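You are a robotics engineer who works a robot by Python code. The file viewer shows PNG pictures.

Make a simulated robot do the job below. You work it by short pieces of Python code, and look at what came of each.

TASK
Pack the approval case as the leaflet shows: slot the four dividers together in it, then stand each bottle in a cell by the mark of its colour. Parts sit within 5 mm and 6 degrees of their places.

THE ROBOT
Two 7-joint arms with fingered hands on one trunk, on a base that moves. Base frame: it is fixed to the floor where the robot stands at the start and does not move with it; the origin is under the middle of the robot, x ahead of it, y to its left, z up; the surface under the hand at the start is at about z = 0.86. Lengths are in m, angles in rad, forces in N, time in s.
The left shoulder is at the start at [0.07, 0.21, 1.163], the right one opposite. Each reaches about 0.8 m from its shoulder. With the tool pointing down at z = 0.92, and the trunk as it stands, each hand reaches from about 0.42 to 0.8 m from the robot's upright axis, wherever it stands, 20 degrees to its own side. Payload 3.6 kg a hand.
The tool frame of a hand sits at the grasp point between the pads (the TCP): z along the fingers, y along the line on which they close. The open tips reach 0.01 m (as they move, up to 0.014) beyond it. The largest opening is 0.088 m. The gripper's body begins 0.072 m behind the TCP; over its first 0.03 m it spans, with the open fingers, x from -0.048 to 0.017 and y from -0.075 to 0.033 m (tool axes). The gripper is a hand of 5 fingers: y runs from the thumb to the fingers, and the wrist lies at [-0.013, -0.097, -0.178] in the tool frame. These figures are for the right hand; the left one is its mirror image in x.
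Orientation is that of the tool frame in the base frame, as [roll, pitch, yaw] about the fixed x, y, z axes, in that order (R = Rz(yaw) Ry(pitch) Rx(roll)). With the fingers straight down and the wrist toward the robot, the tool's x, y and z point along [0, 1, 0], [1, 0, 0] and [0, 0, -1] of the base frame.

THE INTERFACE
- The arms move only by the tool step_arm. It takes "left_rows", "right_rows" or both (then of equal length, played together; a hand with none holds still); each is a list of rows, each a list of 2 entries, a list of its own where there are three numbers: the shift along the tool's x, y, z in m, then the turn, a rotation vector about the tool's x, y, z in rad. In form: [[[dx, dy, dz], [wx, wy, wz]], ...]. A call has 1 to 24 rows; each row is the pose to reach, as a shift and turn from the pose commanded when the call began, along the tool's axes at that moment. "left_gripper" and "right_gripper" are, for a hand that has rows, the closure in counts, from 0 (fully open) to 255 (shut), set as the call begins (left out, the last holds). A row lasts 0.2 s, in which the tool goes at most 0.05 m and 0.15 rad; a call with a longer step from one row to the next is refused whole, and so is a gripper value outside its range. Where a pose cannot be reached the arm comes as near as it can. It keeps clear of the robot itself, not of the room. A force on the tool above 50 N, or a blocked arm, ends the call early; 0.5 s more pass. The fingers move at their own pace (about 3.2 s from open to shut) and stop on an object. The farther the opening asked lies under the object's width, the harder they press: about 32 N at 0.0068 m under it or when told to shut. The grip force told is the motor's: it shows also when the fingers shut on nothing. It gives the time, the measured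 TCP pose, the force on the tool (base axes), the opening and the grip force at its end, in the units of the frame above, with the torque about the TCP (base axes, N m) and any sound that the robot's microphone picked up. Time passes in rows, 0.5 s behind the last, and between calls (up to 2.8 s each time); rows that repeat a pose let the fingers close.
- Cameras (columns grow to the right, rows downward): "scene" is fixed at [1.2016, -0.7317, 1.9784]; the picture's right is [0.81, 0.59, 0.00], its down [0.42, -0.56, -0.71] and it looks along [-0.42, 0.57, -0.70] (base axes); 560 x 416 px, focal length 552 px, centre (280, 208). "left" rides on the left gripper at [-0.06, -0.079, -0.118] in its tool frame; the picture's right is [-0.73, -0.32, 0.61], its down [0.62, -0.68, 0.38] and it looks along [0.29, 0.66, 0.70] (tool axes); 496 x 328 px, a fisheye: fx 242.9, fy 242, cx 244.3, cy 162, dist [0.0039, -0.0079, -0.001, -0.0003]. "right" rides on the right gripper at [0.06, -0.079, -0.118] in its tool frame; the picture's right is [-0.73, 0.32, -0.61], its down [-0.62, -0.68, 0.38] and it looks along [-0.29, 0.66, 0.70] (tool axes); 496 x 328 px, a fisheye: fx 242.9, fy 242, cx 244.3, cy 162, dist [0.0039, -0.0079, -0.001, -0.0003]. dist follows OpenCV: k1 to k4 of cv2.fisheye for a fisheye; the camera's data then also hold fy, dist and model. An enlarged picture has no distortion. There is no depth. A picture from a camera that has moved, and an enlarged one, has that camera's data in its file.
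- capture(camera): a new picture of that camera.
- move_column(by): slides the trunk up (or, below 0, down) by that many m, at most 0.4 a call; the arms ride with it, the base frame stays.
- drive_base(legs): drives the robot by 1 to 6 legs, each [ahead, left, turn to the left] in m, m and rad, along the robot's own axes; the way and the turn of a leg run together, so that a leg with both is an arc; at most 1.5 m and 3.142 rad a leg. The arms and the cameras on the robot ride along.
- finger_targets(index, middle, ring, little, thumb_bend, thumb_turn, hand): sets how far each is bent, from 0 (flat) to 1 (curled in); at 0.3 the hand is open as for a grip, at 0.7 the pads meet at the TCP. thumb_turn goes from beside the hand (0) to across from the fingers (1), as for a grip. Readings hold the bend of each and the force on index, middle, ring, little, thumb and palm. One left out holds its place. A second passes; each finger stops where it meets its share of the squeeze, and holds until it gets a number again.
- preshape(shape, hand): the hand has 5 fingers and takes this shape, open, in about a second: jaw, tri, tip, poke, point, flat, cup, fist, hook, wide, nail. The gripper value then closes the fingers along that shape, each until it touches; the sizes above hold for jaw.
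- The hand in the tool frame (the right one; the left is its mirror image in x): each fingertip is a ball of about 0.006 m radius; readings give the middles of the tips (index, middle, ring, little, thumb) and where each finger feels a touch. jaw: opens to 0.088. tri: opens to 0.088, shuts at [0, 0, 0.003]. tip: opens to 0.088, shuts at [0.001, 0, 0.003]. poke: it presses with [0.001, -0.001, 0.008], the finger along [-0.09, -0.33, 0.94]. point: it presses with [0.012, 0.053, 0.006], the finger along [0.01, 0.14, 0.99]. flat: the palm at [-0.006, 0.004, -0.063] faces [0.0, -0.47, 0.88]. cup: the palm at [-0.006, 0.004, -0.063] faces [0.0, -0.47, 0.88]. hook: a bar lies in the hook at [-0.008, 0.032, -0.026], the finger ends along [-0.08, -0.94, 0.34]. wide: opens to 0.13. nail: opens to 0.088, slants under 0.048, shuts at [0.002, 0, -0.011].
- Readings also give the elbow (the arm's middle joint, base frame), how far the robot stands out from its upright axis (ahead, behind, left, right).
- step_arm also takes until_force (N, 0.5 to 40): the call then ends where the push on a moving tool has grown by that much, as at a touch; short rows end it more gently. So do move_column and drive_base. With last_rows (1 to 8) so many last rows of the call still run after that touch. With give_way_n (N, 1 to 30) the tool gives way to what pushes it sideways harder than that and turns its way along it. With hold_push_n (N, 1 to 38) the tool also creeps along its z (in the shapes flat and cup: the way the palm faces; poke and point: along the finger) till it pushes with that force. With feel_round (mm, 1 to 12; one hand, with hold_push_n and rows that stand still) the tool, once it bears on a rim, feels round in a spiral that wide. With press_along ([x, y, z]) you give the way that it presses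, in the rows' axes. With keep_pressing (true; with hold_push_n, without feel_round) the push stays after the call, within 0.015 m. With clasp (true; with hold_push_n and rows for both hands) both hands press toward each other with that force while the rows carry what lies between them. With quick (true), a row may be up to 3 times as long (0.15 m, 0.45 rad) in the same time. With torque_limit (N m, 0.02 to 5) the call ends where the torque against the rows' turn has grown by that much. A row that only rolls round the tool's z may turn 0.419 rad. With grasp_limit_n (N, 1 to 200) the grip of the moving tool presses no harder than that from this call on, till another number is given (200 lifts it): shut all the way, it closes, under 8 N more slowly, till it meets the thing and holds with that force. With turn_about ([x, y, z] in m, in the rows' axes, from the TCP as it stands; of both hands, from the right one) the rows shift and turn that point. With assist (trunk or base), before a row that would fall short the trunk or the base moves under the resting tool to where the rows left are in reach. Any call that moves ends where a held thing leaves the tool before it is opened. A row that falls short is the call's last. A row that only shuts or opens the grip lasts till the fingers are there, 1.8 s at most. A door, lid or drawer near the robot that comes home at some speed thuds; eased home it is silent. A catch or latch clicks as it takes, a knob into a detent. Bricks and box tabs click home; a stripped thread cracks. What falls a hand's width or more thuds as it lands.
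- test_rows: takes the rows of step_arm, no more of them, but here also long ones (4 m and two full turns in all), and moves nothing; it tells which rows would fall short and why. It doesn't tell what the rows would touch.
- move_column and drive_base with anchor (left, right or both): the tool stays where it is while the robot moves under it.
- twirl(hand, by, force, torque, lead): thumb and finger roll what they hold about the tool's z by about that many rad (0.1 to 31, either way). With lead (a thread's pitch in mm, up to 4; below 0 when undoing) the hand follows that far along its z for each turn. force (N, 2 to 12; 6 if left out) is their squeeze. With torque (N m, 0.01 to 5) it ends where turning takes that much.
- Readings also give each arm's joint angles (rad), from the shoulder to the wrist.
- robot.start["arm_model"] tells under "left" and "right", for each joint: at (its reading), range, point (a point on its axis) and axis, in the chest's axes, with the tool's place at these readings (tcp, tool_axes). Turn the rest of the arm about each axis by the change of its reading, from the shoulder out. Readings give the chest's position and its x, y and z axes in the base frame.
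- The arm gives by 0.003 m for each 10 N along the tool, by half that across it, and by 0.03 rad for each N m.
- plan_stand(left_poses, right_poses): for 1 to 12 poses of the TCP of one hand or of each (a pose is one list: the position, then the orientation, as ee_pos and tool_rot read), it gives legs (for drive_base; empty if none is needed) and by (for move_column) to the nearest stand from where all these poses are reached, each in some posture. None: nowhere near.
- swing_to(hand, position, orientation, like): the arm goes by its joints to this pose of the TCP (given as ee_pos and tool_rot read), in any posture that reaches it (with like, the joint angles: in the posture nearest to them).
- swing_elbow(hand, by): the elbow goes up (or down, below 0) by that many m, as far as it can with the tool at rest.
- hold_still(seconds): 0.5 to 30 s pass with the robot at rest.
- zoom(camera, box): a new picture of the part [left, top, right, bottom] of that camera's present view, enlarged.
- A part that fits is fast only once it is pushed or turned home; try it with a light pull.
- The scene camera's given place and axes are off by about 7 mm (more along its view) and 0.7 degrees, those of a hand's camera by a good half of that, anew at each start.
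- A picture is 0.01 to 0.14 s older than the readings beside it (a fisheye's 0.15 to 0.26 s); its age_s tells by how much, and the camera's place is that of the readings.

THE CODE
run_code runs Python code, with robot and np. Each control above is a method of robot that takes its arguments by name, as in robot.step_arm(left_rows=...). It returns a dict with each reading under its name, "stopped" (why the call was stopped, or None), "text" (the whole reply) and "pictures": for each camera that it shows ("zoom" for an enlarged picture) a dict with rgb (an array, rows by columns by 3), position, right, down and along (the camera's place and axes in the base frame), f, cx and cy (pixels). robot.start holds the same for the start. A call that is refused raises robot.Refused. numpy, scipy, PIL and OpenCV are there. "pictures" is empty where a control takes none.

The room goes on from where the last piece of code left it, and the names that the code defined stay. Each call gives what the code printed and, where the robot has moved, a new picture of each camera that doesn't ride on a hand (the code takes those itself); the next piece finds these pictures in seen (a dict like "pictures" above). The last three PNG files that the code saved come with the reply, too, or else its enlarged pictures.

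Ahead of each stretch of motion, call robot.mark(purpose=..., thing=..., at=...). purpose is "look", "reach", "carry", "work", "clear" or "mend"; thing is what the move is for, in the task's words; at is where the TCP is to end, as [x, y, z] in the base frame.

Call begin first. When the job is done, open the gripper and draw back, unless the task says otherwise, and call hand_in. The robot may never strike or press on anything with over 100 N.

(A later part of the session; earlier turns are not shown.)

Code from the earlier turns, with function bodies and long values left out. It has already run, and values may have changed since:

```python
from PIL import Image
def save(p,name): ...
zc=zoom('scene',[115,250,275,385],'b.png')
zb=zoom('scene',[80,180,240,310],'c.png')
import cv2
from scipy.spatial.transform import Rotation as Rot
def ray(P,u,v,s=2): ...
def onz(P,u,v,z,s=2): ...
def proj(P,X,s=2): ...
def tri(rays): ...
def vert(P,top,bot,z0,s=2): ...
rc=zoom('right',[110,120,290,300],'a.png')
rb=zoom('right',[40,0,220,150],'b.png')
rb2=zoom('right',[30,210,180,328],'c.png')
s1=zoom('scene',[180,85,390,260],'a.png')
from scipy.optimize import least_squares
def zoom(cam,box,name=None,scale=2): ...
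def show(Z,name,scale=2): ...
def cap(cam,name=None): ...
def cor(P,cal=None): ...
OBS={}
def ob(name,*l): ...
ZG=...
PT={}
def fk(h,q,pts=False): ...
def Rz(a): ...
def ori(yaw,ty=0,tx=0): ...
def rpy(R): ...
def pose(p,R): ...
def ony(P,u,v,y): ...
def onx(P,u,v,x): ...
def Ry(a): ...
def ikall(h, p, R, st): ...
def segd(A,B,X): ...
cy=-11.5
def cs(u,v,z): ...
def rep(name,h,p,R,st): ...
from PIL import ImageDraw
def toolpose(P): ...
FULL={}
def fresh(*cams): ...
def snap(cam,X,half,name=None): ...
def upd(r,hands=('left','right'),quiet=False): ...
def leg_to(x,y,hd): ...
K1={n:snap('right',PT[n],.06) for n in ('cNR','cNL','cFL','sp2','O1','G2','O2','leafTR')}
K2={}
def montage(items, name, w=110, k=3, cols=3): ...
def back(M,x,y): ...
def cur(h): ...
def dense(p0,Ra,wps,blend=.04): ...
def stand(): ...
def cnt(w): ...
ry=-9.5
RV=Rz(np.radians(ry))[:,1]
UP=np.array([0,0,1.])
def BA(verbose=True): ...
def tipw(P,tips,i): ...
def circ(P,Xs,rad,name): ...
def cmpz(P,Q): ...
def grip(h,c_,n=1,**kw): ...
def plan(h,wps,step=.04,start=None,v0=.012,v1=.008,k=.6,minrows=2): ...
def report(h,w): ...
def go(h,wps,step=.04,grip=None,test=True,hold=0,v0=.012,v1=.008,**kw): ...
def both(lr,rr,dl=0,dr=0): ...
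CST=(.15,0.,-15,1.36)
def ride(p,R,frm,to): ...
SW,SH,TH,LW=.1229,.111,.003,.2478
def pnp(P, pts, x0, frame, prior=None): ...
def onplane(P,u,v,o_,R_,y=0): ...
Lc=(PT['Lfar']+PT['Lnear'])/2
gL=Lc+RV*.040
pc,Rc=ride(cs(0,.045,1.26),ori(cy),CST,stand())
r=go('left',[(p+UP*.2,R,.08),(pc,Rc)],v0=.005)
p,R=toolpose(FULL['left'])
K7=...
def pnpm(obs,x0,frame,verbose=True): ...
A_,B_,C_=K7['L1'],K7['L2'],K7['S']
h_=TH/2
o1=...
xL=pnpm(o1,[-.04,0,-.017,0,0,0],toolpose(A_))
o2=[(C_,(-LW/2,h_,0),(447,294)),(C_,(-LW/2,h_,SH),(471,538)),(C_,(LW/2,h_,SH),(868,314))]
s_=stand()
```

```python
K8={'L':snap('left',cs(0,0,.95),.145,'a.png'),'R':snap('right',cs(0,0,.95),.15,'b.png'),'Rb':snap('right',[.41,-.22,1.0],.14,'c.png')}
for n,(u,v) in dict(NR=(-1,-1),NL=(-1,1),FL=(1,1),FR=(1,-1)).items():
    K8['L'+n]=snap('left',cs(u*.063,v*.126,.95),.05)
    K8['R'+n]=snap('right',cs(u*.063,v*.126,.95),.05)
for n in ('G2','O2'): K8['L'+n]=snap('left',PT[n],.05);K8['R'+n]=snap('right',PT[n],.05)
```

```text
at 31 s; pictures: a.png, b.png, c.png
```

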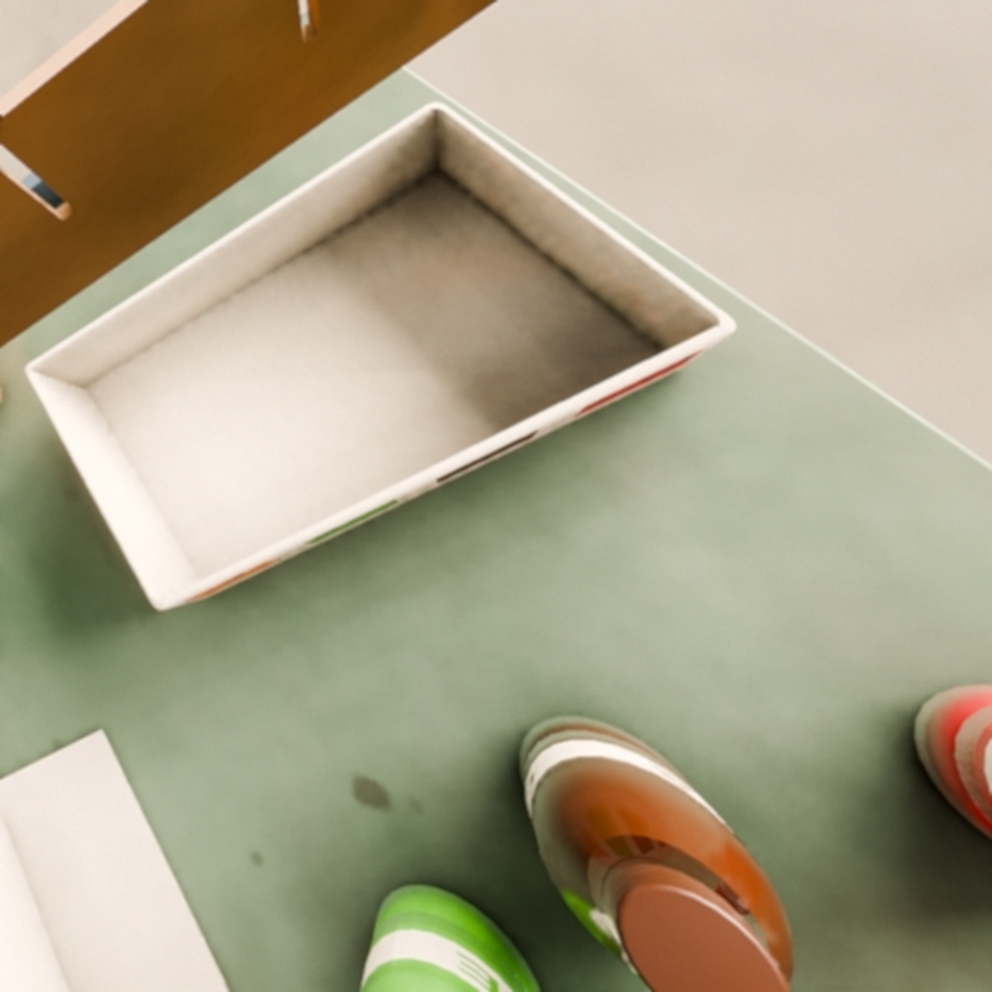

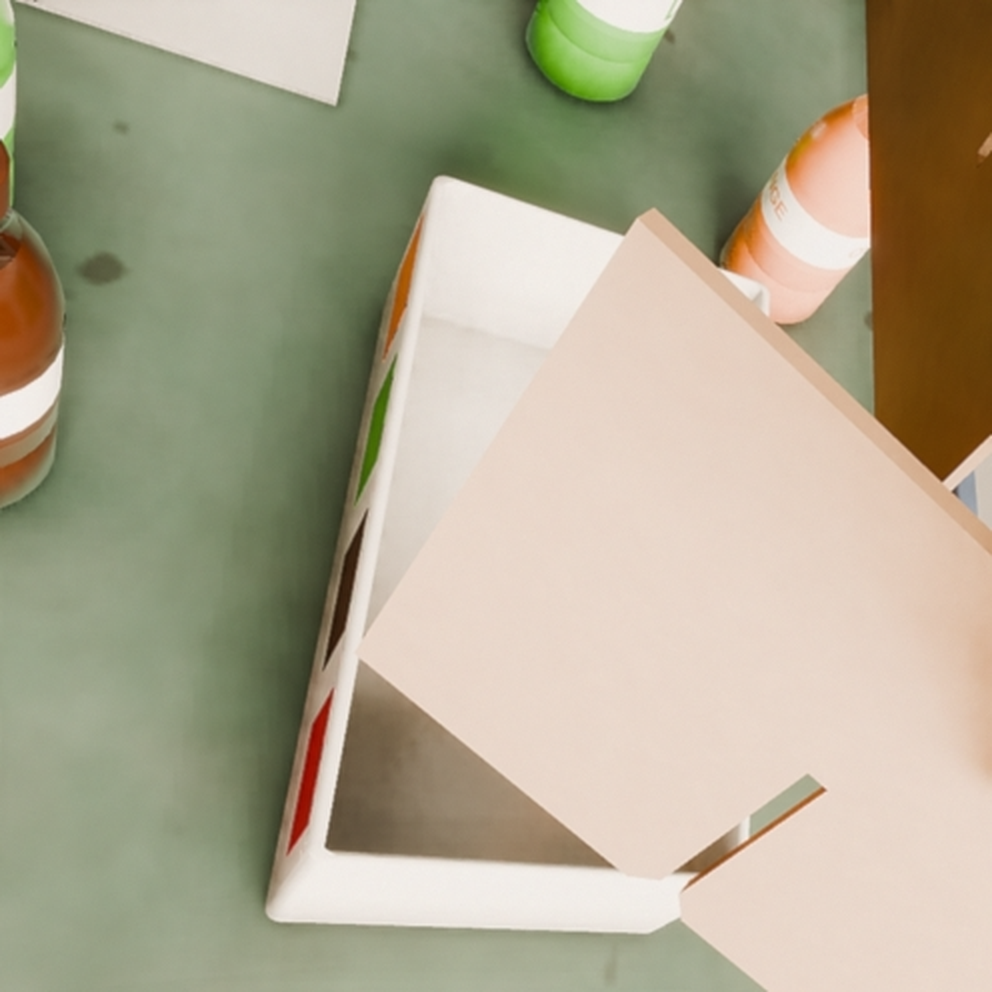

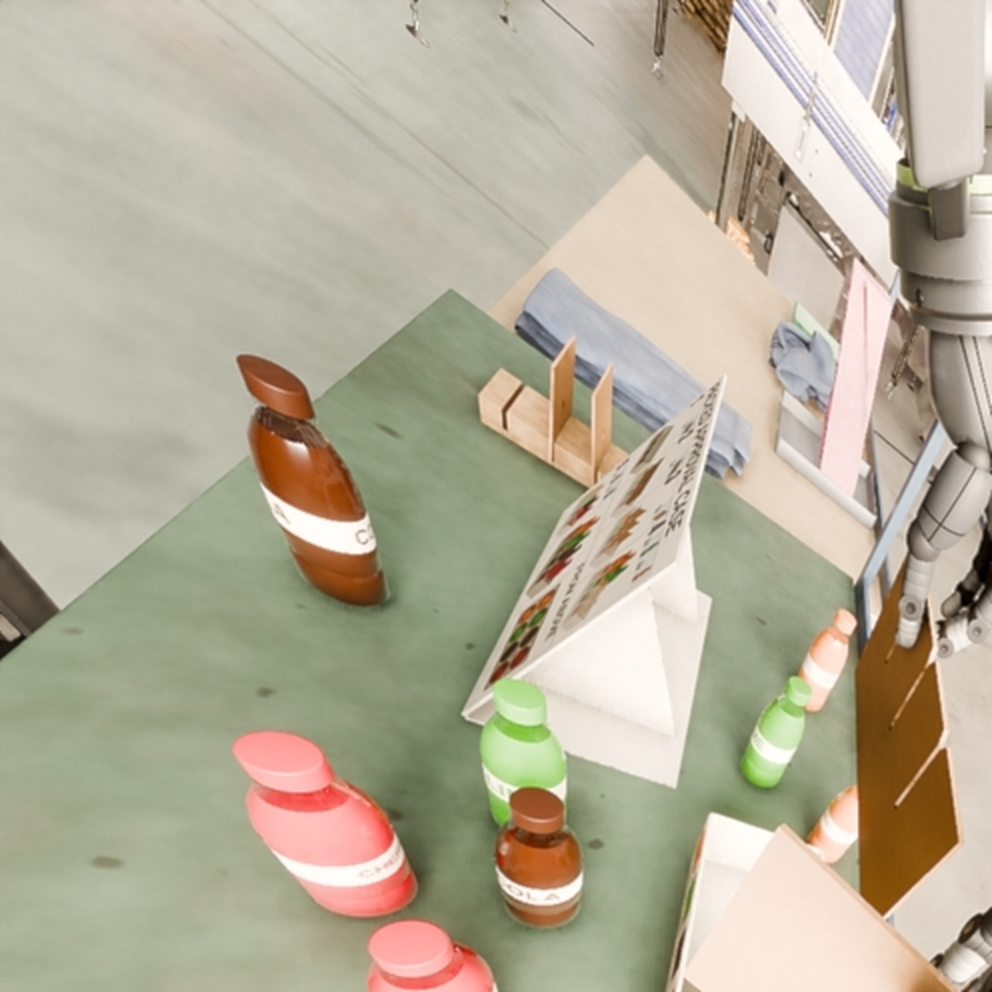

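```python
A_,B_,C_=K8['L'],K8['R'],K8['Rb']
for n in ('cNR','cNL','cFL'): OBS.pop(n)
ob('iFR',(A_,437,110),(zc,347,650));ob('iNR',(A_,718,323),(B_,326,849),(zc,160,416),(K1['case'],724,741),(rc,753,831));ob('iFL',(A_,36,371),(B_,762,290),(K1['case'],506,79),(rc,487,118))
ZG['rim']=['iFR','iNR','iFL']
ob('sp2',(A_,371,793),(B_,102,268));ob('sp4',(A_,256,858),(B_,121,127));ob('lbc',(A_,103,730),(B_,337,104),(rb,464,966))
ob('sp3',(C_,107,862));ob('C1',(C_,537,804));ob('R1',(C_,280,752));ob('G1',(C_,519,693),(rb2,570,159));ob('R2',(C_,410,941),(zb,181,446));ob('C2',(C_,272,373),(s1,169,235));ob('sp1',(C_,388,430))
ZG['cap']+=['G1','R2','C2']
BA()
def rect(P,o,ex,ey,w,h,k=4):
    # picture of the plane through o; ex to the right, ey down; w,h in mm; k px per mm
    Q=cor(P);gx,gy=np.meshgrid((np.arange(int(w*k))+.5)/k-w/2,(np.arange(int(h*k))+.5)/k-h/2)
    X=o+gx[...,None]*ex/1000+gy[...,None]*ey/1000-Q['position'];c_=np.stack([X@Q['right'],X@Q['down'],X@Q['along']],-1)
    if Q.get('model')=='fisheye':
        r=np.hypot(c_[...,0],c_[...,1]);t=np.arctan2(r,c_[...,2]);kk=Q['dist'];td=t*(1+kk[0]*t**2+kk[1]*t**4+kk[2]*t**6+kk[3]*t**8)
        u=Q['cx']+Q['f']*td*c_[...,0]/r;v=Q['cy']+Q['fy']*td*c_[...,1]/r
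    else: u=Q['cx']+Q['f']*c_[...,0]/c_[...,2];v=Q['cy']+Q['f']*c_[...,1]/c_[...,2]
    return cv2.remap(P['rgb'],(u-.5).astype(np.float32),(v-.5).astype(np.float32),cv2.INTER_CUBIC)
CC=((PT['iNR']+PT['iFL'])/2)[:2];d=PT['iFL']-PT['iFR'];cy=-np.degrees(np.arctan2(d[0],d[1]));zr=PT['iFL'][2]
print(CC,cy,np.linalg.norm(d),np.linalg.norm(PT['iNR']-PT['iFR']),zr)
def axes(): return Rz(np.radians(cy))[:,0],Rz(np.radians(cy))[:,1]
def topview(P,z,w=290,h=160,k=4,boxes=((126,63),)):
    CU,CV=axes();im=Image.fromarray(rect(P,cs(0,0,z),-CV,-CU,w,h,k));d=ImageDraw.Draw(im)
    for a_,b_ in boxes: d.rectangle([(w/2-a_)*k,(h/2-b_)*k,(w/2+a_)*k,(h/2+b_)*k],outline=(0,0,255))
    return im
topview(A_,zr).save('a.png');topview(B_,zr).save('b.png');topview(zc,zr).save('c.png')
```

```text
scene [ 0.0015  0.0022 -0.0133 -0.0174 -0.0049 -0.0109] sd [0.0016 0.0018 0.0011 0.0011 0.001  0.0008]
left [-0.0031 -0.0017  0.0022  0.0032 -0.0027  0.003 ] sd [0.0002 0.0002 0.0003 0.0005 0.0005 0.0004]
right [-0.0001 -0.0008 -0.0094  0.0001  0.002   0.0005] sd [0.0003 0.0003 0.0005 0.0005 0.0007 0.0005]
known [0.2, 0.3, 0.4, 1.5, 0.5, 0.3, 1.0, 2.7, 0.3]
Lfar [0.5663 0.6598 0.9782] [0.3, 0.8, 0.1, 0.4, 1.0, 0.6, 0.6]
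S1far [0.5027 0.6072 0.9781] [0.3, 0.7, 0.2, 0.8, 0.3, 1.4, 0.4, 0.3]
S2far [0.4614 0.6141 0.9781] [0.1, 0.5, 0.3, 0.4, 0.5, 0.4, 1.4, 0.6, 0.2]
S2near [0.4412 0.493  0.9781] [0.9, 0.3, 0.2, 0.4, 0.5, 0.2, 0.9]
S1near [0.4824 0.4859 0.9781] [0.6, 0.5, 0.2, 0.4, 0.5, 0.2, 0.2]
sp1 [0.2947 0.3983 0.8589] [0.3, 0.8, 1.1, 1.1, 0.2]
sp2 [ 0.4906 -0.1457  0.8586] [0.3, 1.1, 0.7, 0.1]
sp3 [ 0.2309 -0.2087  0.8585] [0.7, 0.6, 0.3]
sp4 [ 0.4966 -0.0786  0.8584] [0.1, 0.8, 0.6, 0.5]
leafTR [ 0.5311 -0.0388  1.1249] [0.9, 0.9]
leafBR [ 0.3814 -0.0121  0.8639] [0.4, 0.4]
O1 [ 0.763  -0.1018  1.0263] [0.4, 0.5]
G2 [0.681  0.0145 1.0262] [0.6, 0.6, 0.6]
O2 [0.7801 0.2065 1.0271] [1.4, 1.0]
R1 [ 0.3426 -0.2184  1.0256] [0.2, 1.4, 0.8]
C1 [ 0.4501 -0.2248  1.0257] [0.4, 1.3, 0.5, 1.6]
Lnear [0.5256 0.4151 0.9782] [0.6, 0.1, 0.1, 0.2, 0.4, 0.2]
S3far [0.4041 0.6235 0.978 ] [0.1, 0.5, 0.2, 1.2, 0.3]
S1nearB [0.4861 0.4851 0.8682] [0.3, 0.5, 0.5]
S2nearB [0.4372 0.4937 0.8683] [0.1, 0.7, 0.5, 2.2]
S3nearB [0.3875 0.5016 0.8682] [0.3, 0.2, 0.5]
rkFL [0.3813 0.6143 0.8897] [0.3, 0.4, 0.9]
rkFR [0.3655 0.5165 0.8897] [0.2, 0.5, 0.7]
S3near [0.3838 0.5025 0.978 ] [0.2, 0.2]
iFR [ 0.6598 -0.4179  0.948 ] [0.2, 0.2]
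iNR [ 0.5387 -0.3928  0.9479] [0.1, 0.6, 0.6, 1.0, 1.1]
iFL [ 0.7104 -0.1727  0.9478] [2.4, 0.9, 0.3, 1.9]
lbc [ 0.5717 -0.0458  0.8588] [1.0, 0.4, 0.7]
G1 [ 0.4372 -0.1254  1.0257] [1.0, 0.8]
R2 [ 0.4003 -0.335   1.0259] [0.3, 0.3]
C2 [0.2965 0.1167 1.0258] [0.5, 0.5]
[ 0.6246 -0.2828] -11.672467714393658 0.250344047590133 0.1236647145600837 0.9478127777608288
at 31 s; pictures: a.png, b.png, c.png
```

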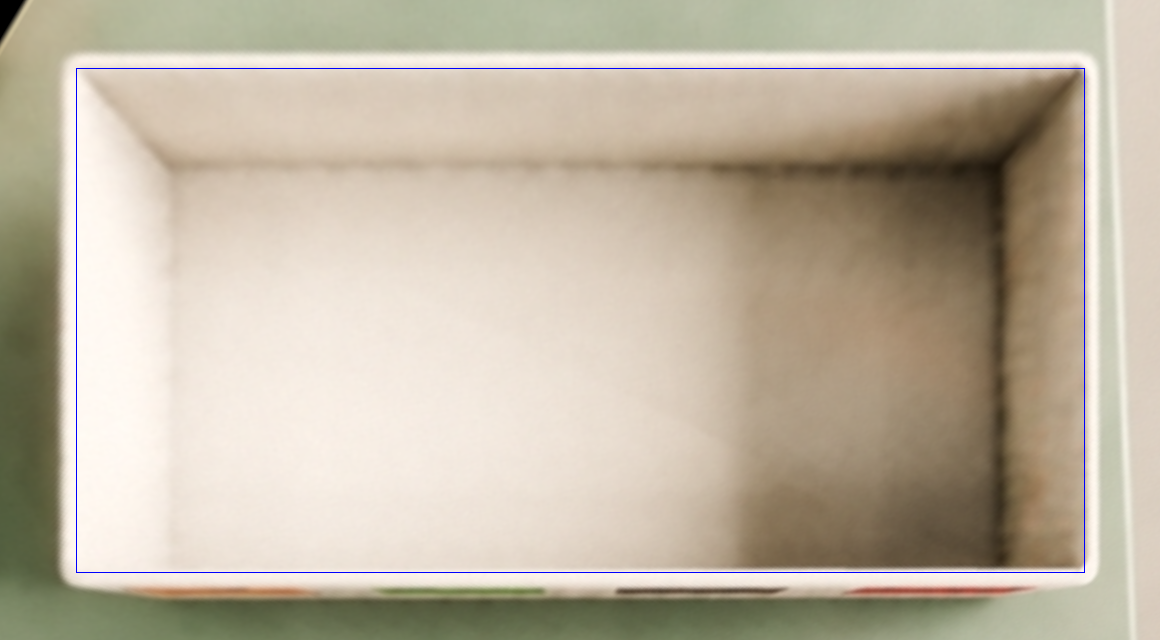

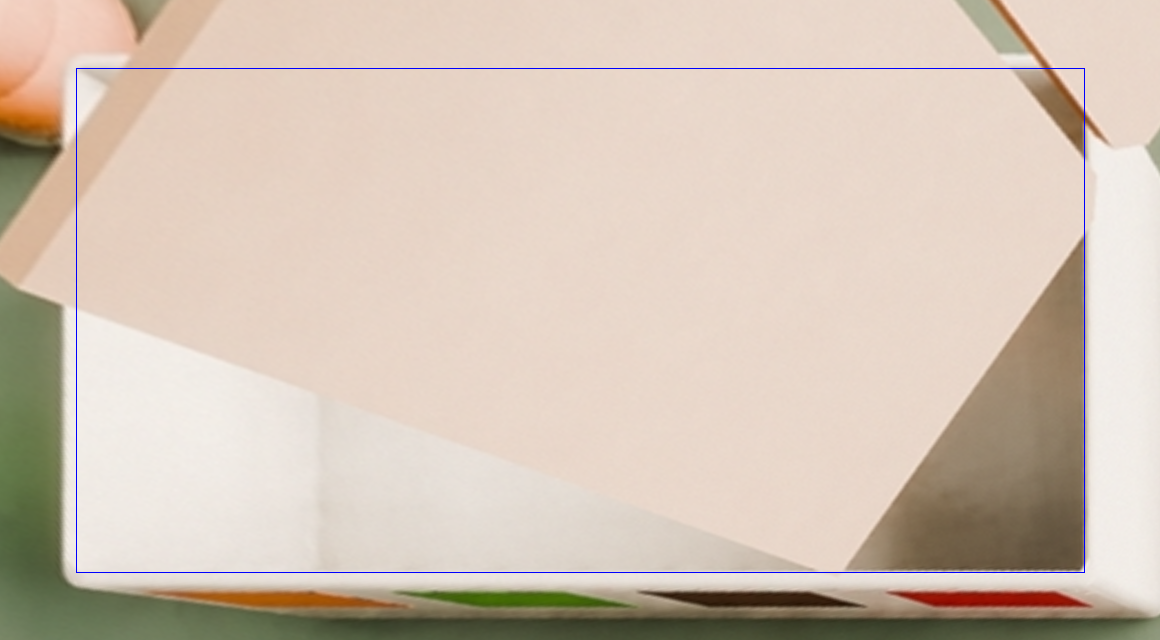

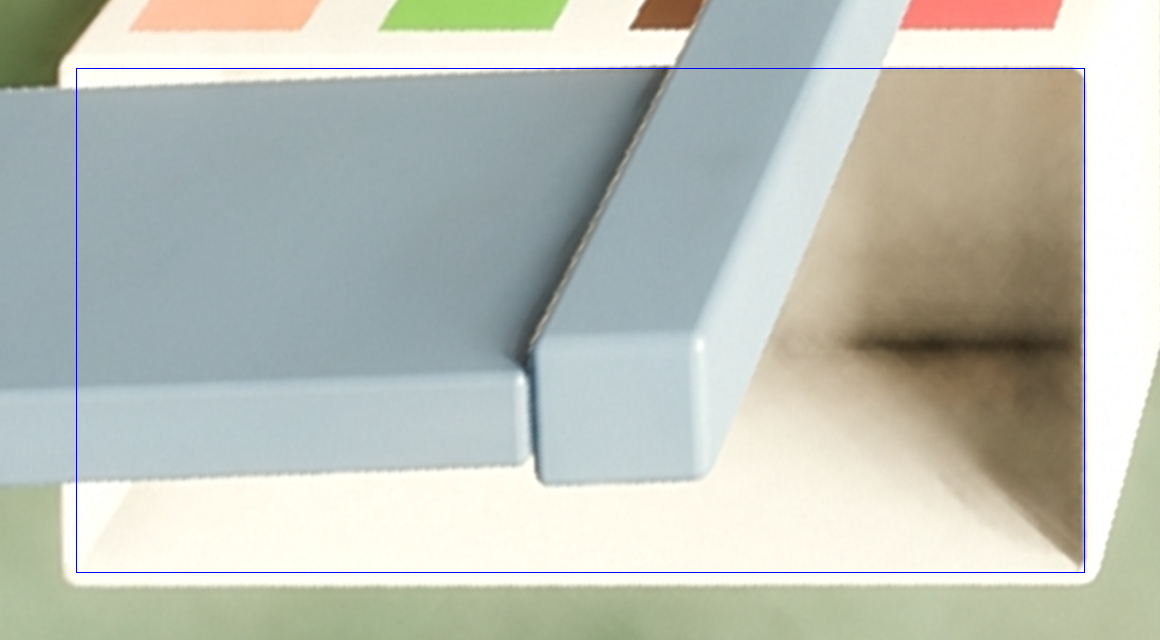

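```python
from scipy.ndimage import map_coordinates,gaussian_filter1d
def projv(Q,X):
    X=X-Q['position'];z=X@Q['along'];return np.stack([Q['cx']+Q['f']*(X@Q['right'])/z,Q['cy']+Q['f']*(X@Q['down'])/z],-1),z
def plate_segs(kind,camo,zmax=None):
    W=(LW if kind=='L' else SW)/2;n=np.sign(camo[1])*TH/2;S=[];H=SH if zmax is None else min(SH,zmax)
    tops=[(-W,-.071),(-.055,-.008),(.008,.055),(.071,W)] if kind=='L' else [(-W,W)]
    bots=[(-W,W)] if kind=='L' else [(-W,-.008),(.008,W)]
    for a_,b_ in tops: S+=[((a_,-n,0),(b_,-n,0)),((a_,n,0),(b_,n,0))]
    if H==SH:
        for a_,b_ in bots: S.append(((a_,n,SH),(b_,n,SH)))
    for s_ in (-1,1):
        y=-n if s_*camo[0]>W else n;S.append(((s_*W,y,0),(s_*W,y,H)))
    return S
def handcaps(h):
    p,R=toolpose(FULL[h]);m=np.array([1 if h=='right' else -1,1,1])
    C=[((0,-.008,.002),(0,-.024,-.026),.011),((0,-.024,-.026),(0,-.028,-.07),.017),((-.012,-.02,-.07),(-.013,-.05,-.115),.035),((-.013,.012,-.055),(-.013,-.02,-.08),.03)]
    for x_ in (.005,-.009,-.023,-.037): C+=[((x_,.008,.002),(x_,.028,-.02),.009),((x_,.028,-.02),(x_,.02,-.06),.01)]
    return [(p+R@(m*a_),p+R@(m*b_),r_) for a_,b_,r_ in C]
def occl(o,X,caps):
    bad=np.zeros(len(X),bool)
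    for a_,b_,r_ in caps:
        for c_ in np.linspace(a_,b_,8):
            d=X-o;t=np.clip((c_-o)@d.T/(d*d).sum(1),0,1);bad|=np.linalg.norm(o+t[:,None]*d-c_,axis=1)<r_
    return bad
def edgefit(pics,segf,x0,frame,free=(0,1,2,3,4,5),radii=(.003,.0015,.0008,.0008),caps=None,names=(),prior=None,verbose=True):
    p,R=frame;x=np.array(x0,float);caps=handcaps('left')+handcaps('right') if caps is None else caps;free=list(free)
    def world(x,X): return p+(x[:3]+X@Rot.from_rotvec(x[3:]).as_matrix().T)@R.T
    for rad in radii:
        data=[]
        for P in pics:
            Q=cor(P);Ro=R@Rot.from_rotvec(x[3:]).as_matrix();camo=Ro.T@(Q['position']-p-R@x[:3]);XS=[];TS=[]
            for a_,b_ in segf(camo):
                a_=np.array(a_);b_=np.array(b_);l=np.linalg.norm(b_-a_);n=max(2,int(l/.002));t=np.linspace(.002/l,1-.002/l,n)
                XS.append(a_+t[:,None]*(b_-a_));TS.append(np.tile((b_-a_)/l,(n,1)))
            XS=np.concatenate(XS);TS=np.concatenate(TS);Xw=world(x,XS);Tw=TS@Ro.T
            Nw=np.cross(Tw,Xw-Q['position']);Nw/=np.linalg.norm(Nw,axis=1)[:,None]
            offs=np.arange(-rad-.0003,rad+.00031,.00005);im=P['rgb'].astype(np.float32);prof=0
            for al in (-.0006,0,.0006):
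                uv,z=projv(Q,Xw[:,None]+al*Tw[:,None]+offs[None,:,None]*Nw[:,None])
                prof=prof+np.stack([map_coordinates(im[...,c_],[uv[...,1]-.5,uv[...,0]-.5],order=1,mode='nearest') for c_ in range(3)],-1)/3
            H_,W_=im.shape[:2];ok=((uv>2).all(-1)&(uv[...,0]<W_-2)&(uv[...,1]<H_-2)&(z>0)).all(1)&~occl(Q['position'],Xw,caps)
            g=np.linalg.norm(gaussian_filter1d(prof,3,axis=1,order=1,mode='nearest'),axis=-1)[:,6:-6];i=g.argmax(1);gm=g.max(1)
            ok&=(i>0)&(i<g.shape[1]-1)&(gm>.5)
            Y=Xw+offs[6:-6][i][:,None]*Nw;N2=np.cross(Tw,Y-Q['position']);N2/=np.linalg.norm(N2,axis=1)[:,None]
            data.append((XS[ok],N2[ok],Q['position'],Y[ok]))
        def f(y):
            xx=x.copy();xx[free]=y;r=[((world(xx,X)-o)*N).sum(1)*1000 for X,N,o,_ in data]
            if prior: r.append(np.array(prior(xx)))
            return np.concatenate(r)
        s=least_squares(f,x[free],loss='cauchy',f_scale=max(.15,rad*200),x_scale=.001);x[free]=s.x
    if verbose: print('fit mm',np.round(x[:3]*1000,1),'deg',np.round(np.degrees(x[3:]),2),'n',[len(d[0]) for d in data],'med res',np.round(np.median(abs(s.fun)),2))
    for P,nm,dat in zip(pics,names,data):
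        if not nm: continue
        Q=cor(P);im=Image.fromarray(P['rgb']);im=im.resize((im.width*2,im.height*2),Image.LANCZOS);d=ImageDraw.Draw(im)
        Ro=R@Rot.from_rotvec(x[3:]).as_matrix();camo=Ro.T@(Q['position']-p-R@x[:3])
        for a_,b_ in segf(camo): d.line([tuple(q) for q in 2*projv(Q,world(x,np.array([a_,b_])))[0]],fill=(0,0,255))
        for q in 2*projv(Q,dat[3])[0]: d.ellipse([q[0]-1,q[1]-1,q[0]+1,q[1]+1],fill=(255,0,0))
        im.save(nm)
    return x
p,R=toolpose(FULL['left'])
pics=[snap('left',p+R@[-.12,0,.03],.06),snap('left',p+R@[.04,0,.03],.07),snap('scene',p+R@[-.04,0,.04],.13)]
x1=edgefit(pics[:2],lambda c_:plate_segs('L',c_),xL,(p,R),names=('a.png','b.png'))
x2=edgefit(pics,lambda c_:plate_segs('L',c_),x1,(p,R),names=(None,None,'c.png'))
```

```text
fit mm [-41.4  -0.1 -14.9] deg [-5.38  1.69 -1.34] n [246, 70] med res 0.05
fit mm [-40.6  -0.8 -16.1] deg [-5.42  1.84 -1.33] n [243, 67, 318] med res 0.15
at 31 s; pictures: a.png, b.png, c.png
```

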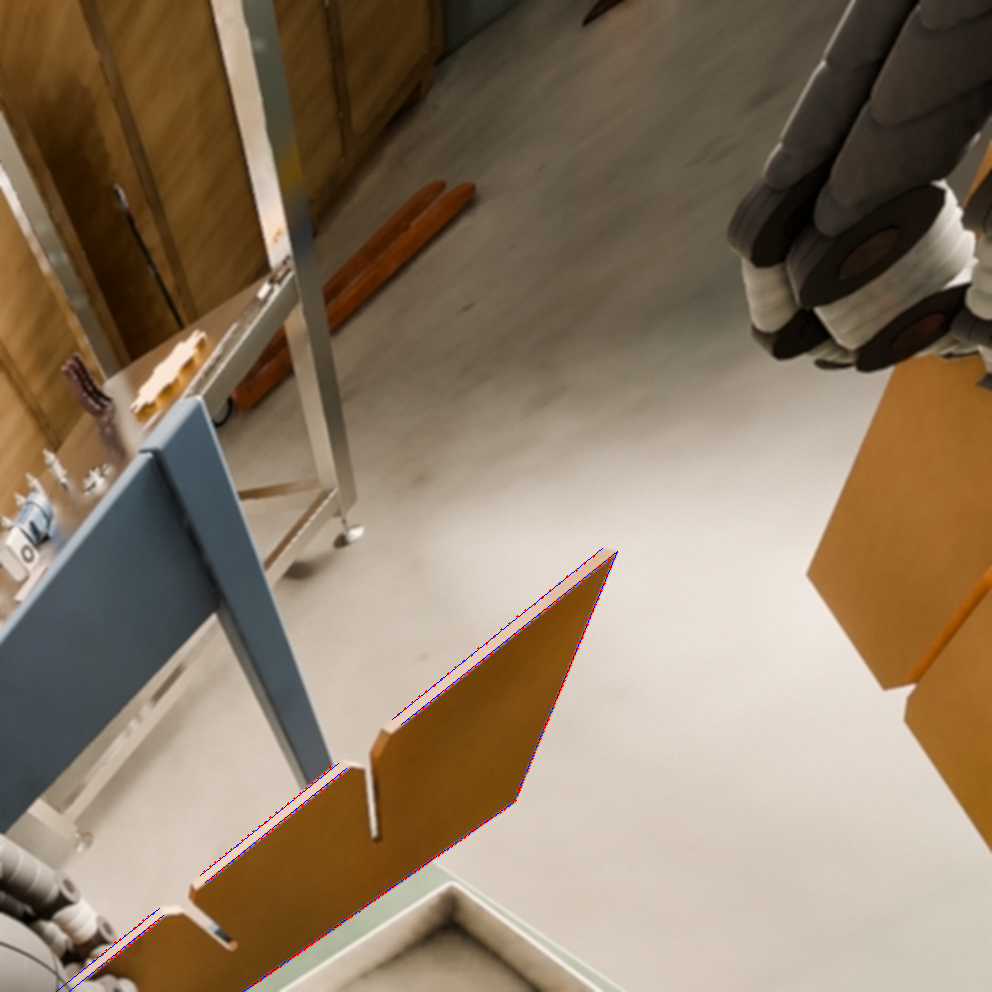

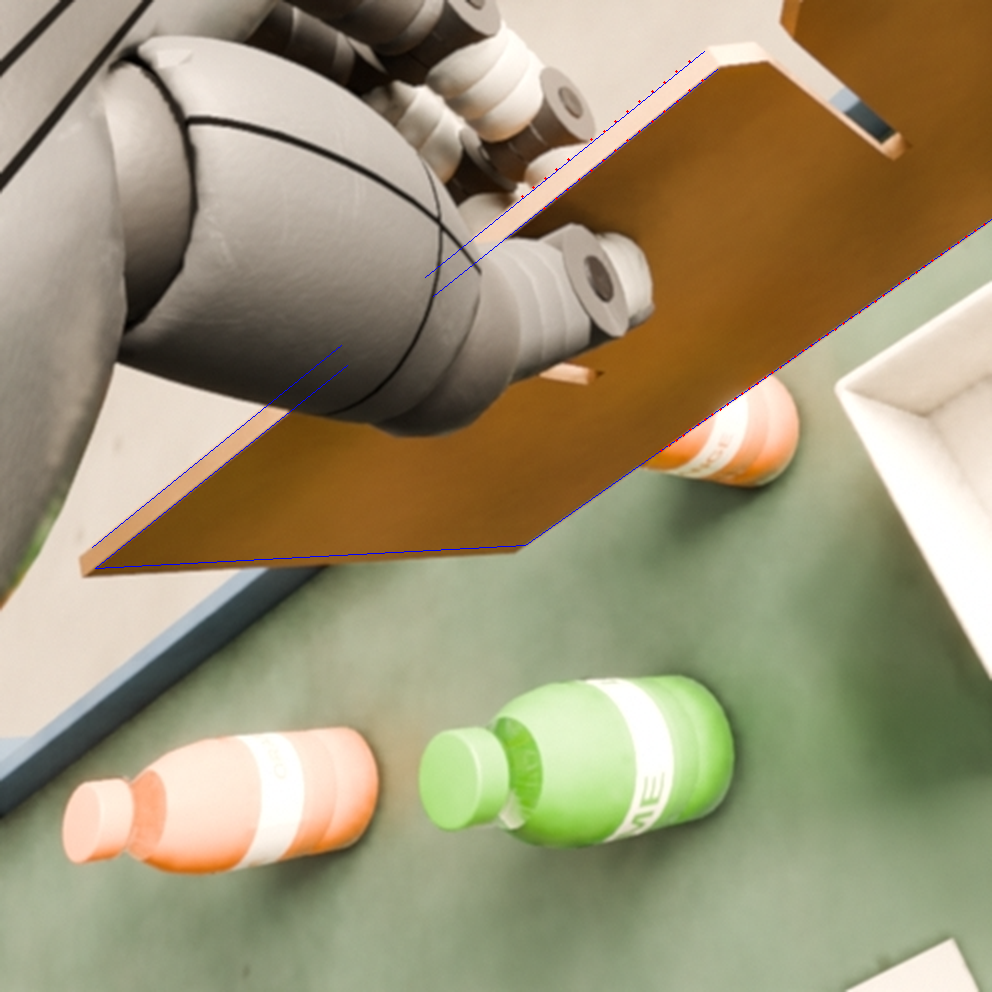

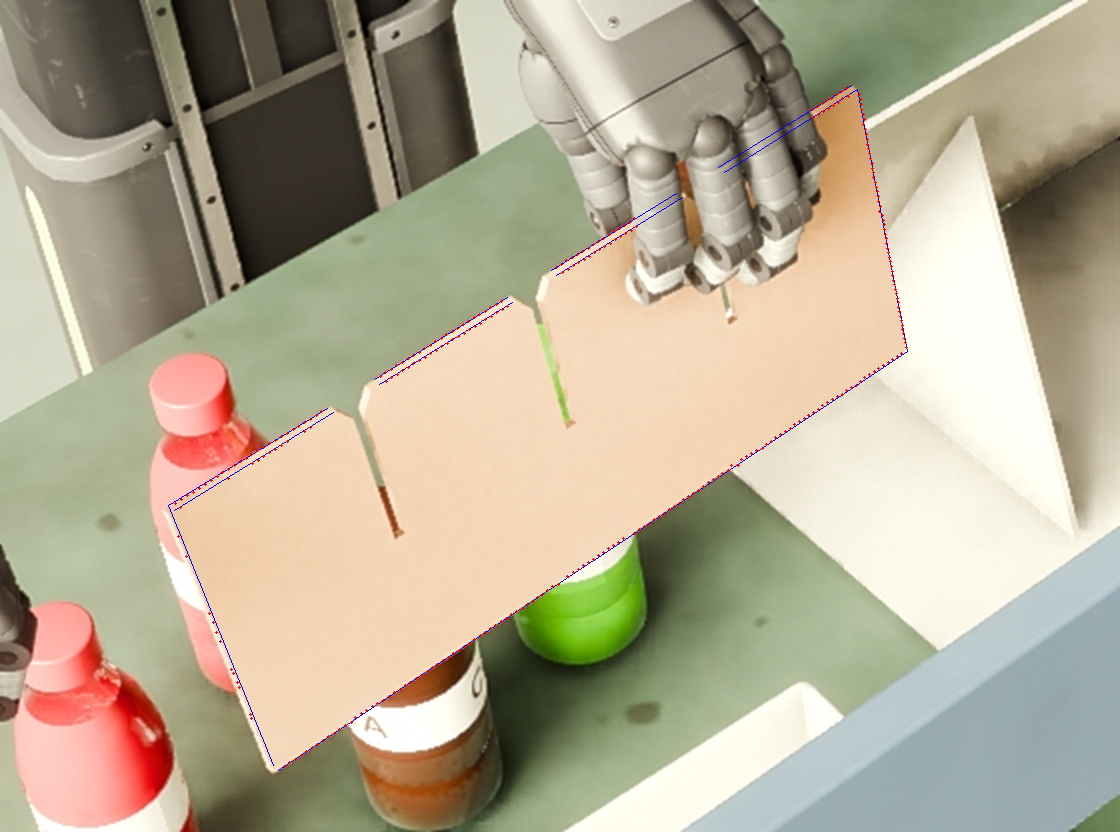

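```python
def handcaps(h):
    p,R=toolpose(FULL[h]);m=np.array([1 if h=='right' else -1,1,1])
    C=[((0,-.006,.002),(0,-.018,-.026),.008),((0,-.018,-.026),(0,-.02,-.07),.012),((-.012,-.012,-.075),(-.013,-.045,-.115),.025),((-.013,.012,-.055),(-.013,-.01,-.08),.025)]
    for x_ in (.005,-.009,-.023,-.037): C+=[((x_,.008,.002),(x_,.028,-.02),.008),((x_,.028,-.02),(x_,.02,-.06),.009)]
    return [(p+R@(m*a_),p+R@(m*b_),r_) for a_,b_,r_ in C]
for LW,SH in [(.2478,.111),(.249,.111),(.249,.110),(.250,.110),(.248,.109),(.249,.109)]:
    print(LW,SH,end=' ');x1=edgefit(pics[:2],lambda c_:plate_segs('L',c_),xL,(p,R))
LW,SH=.249,.110
x1=edgefit(pics[:2],lambda c_:plate_segs('L',c_),xL,(p,R),names=(None,'b.png'))
Ro=R@Rot.from_rotvec(x1[3:]).as_matrix();o_=p+R@x1[:3]
ims=[rect(P,o_+Ro@[0,-TH/2,SH/2],-Ro[:,0],Ro[:,2],270,130,4) for P in pics[:2]]+[rect(pics[2],o_+Ro@[0,TH/2,SH/2],-Ro[:,0],Ro[:,2],270,130,4)]
Image.fromarray(np.concatenate(ims,0)).save('a.png')
```

```text
0.2478 0.111 fit mm [-40.6  -1.3 -16.5] deg [-5.62  1.88 -1.41] n [245, 172] med res 0.05
0.249 0.111 fit mm [-40.5  -0.8 -15.9] deg [-5.51  1.85 -1.41] n [246, 173] med res 0.05
0.249 0.11 fit mm [-40.4  -0.6 -15.6] deg [-5.32  1.82 -1.39] n [246, 172] med res 0.05
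0.25 0.11 fit mm [-40.3  -0.3 -15.1] deg [-5.25  1.82 -1.39] n [247, 176] med res 0.05
0.248 0.109 fit mm [-40.4  -0.8 -15.9] deg [-5.23  1.82 -1.39] n [245, 175] med res 0.05
0.249 0.109 fit mm [-40.4  -0.5 -15.3] deg [-5.15  1.82 -1.4 ] n [245, 174] med res 0.05
fit mm [-40.4  -0.6 -15.6] deg [-5.32  1.82 -1.39] n [246, 172] med res 0.05
at 31 s; pictures: b.png, a.png
```

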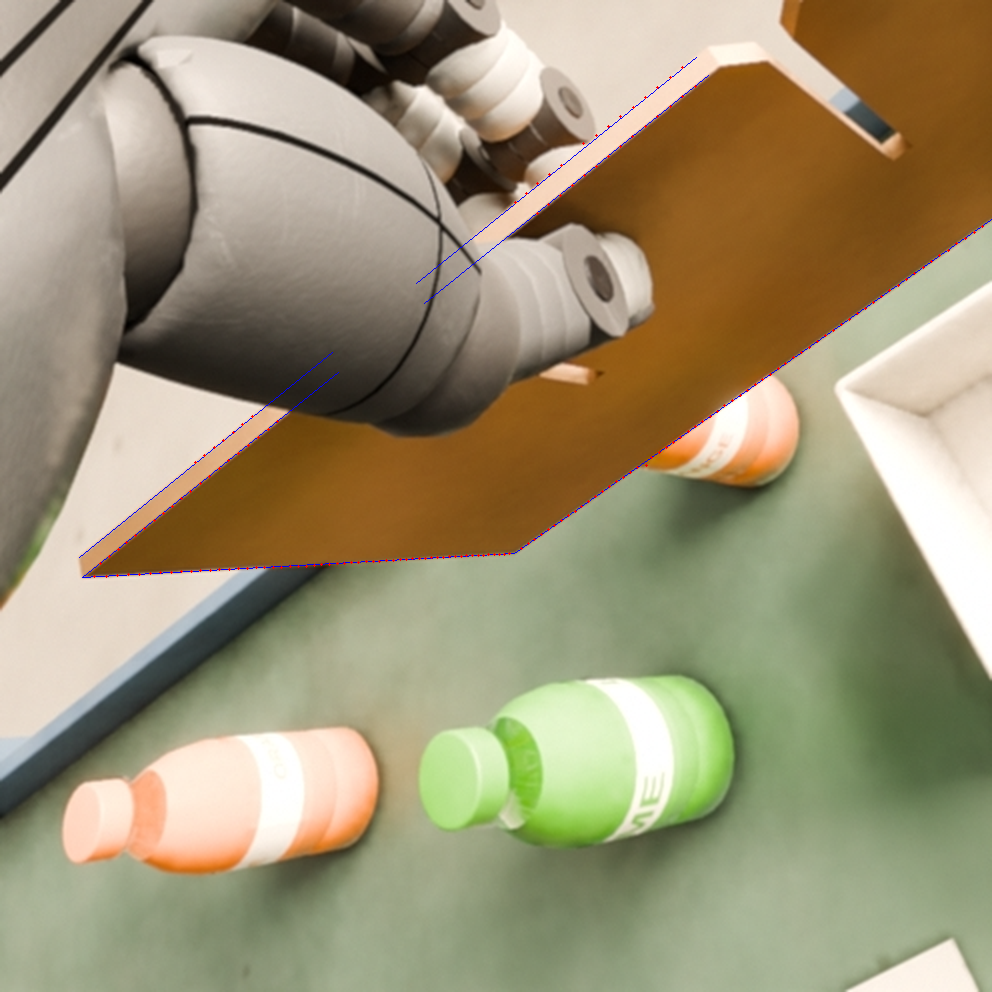

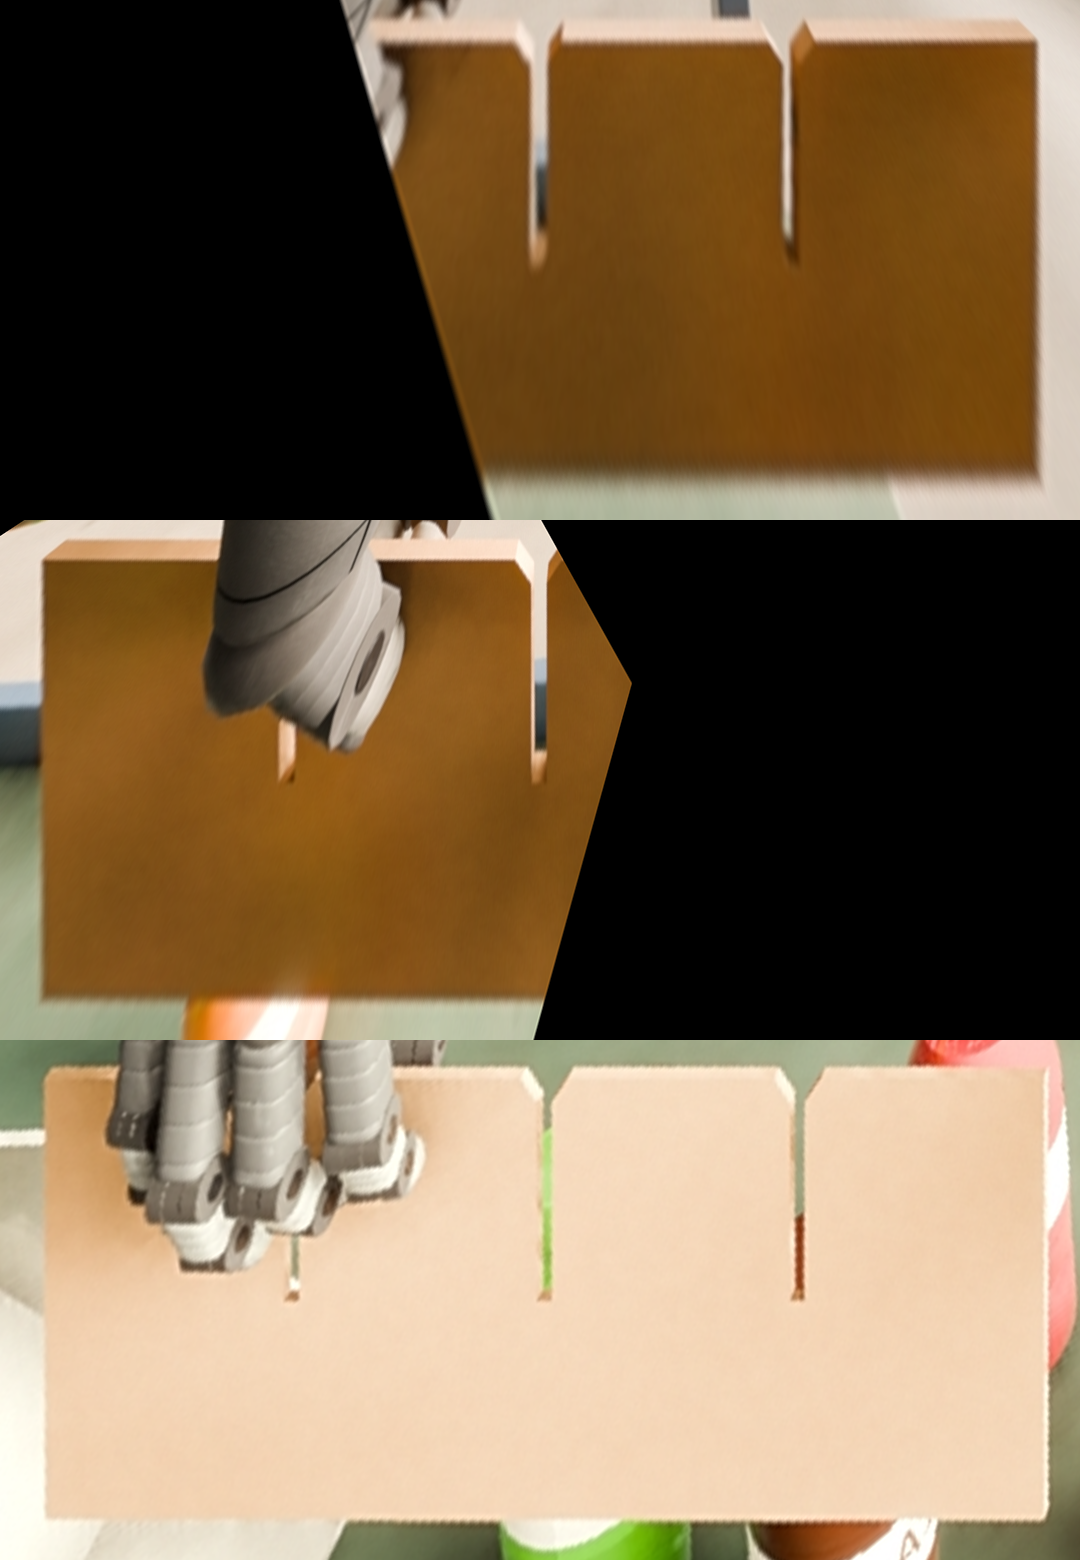

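```python
LW,SH,PITCH=.2485,.110,.0632
xL=edgefit(pics[:2],lambda c_:plate_segs('L',c_),xL,(p,R))
def toolfor(o,Robj,x):
    Rt=Robj@Rot.from_rotvec(x[3:]).as_matrix().T;return np.array(o)-Rt@x[:3],Rt
ZR=.949
w=toolfor(cs(0,0,ZR+.010+SH),ori(cy),xL);rep('hover','left',*w,stand());rep('down','left',*toolfor(cs(0,0,.863+SH),ori(cy),xL),stand())
r=go('left',[w])
fresh('left','right','scene')
def Lpics():
    p,R=toolpose(FULL['left']);return [snap('left',p+R@[-.11,0,.06],.08),snap('left',p+R@[.04,0,.06],.08)]
pics=Lpics();fr=toolpose(FULL['left'])
xL=edgefit(pics,lambda c_:plate_segs('L',c_),xL,fr,names=('a.png','b.png'))
K9={'S':snap('scene',cs(0,-.12,.96),.08,'c.png')}
```

```text
fit mm [-40.4  -0.8 -15.9] deg [-5.36  1.83 -1.39] n [246, 172] med res 0.05
hover      d=0.51 mg 0.29 | phi 76..152 Ez 1.26..1.43 clr 0.127
down       d=0.54 mg 0.29 | phi 4..140 Ez 1.13..1.34 clr 0.041
t 33.2 stopped: None base [0.1388, 0.0115, -0.26] chest [0.1449, 0.0097, 1.3623]
  extra {'left_touch': [[-0.005, 0.0007, 0.0016], [0.0102, 0.0011, 0.0025], None, None, [-0.0008, -0.0027, 0.0021]], 'right_touch': [[0.0056, 0.0045, 0.0029], [-0.0117, 0.0023, 0.0026], None, None, [0.0001, 0.0002, 0.0022]], "left joints allow a turn about the tool's z of": [1.92, -0.698]}
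  left [0.6327, -0.2409, 1.0509] [-3.049, 0.033, 1.348] F [0.8, 0.0, 0.1] M [-0.01, -0.01, -0.02] w 0.0 g 19.0 ff [13.2, 6.0, 0.1, 0.1, 19.4, 0.0] elb [0.5412, 0.0839, 1.2945] q [1.363, -0.037, -1.709, 1.299, 0.841, -1.297, 1.536]
   left at [ 0.6317 -0.2421  1.0515] err mm [-1.1  1.6 -0.3] deg [-0.04 -0.12  0.16]
fit mm [-39.7  -1.1 -15.8] deg [-6.39  1.77 -1.47] n [379, 186] med res 0.1
at 33 s; pictures: scene, a.png, b.png, c.png
```

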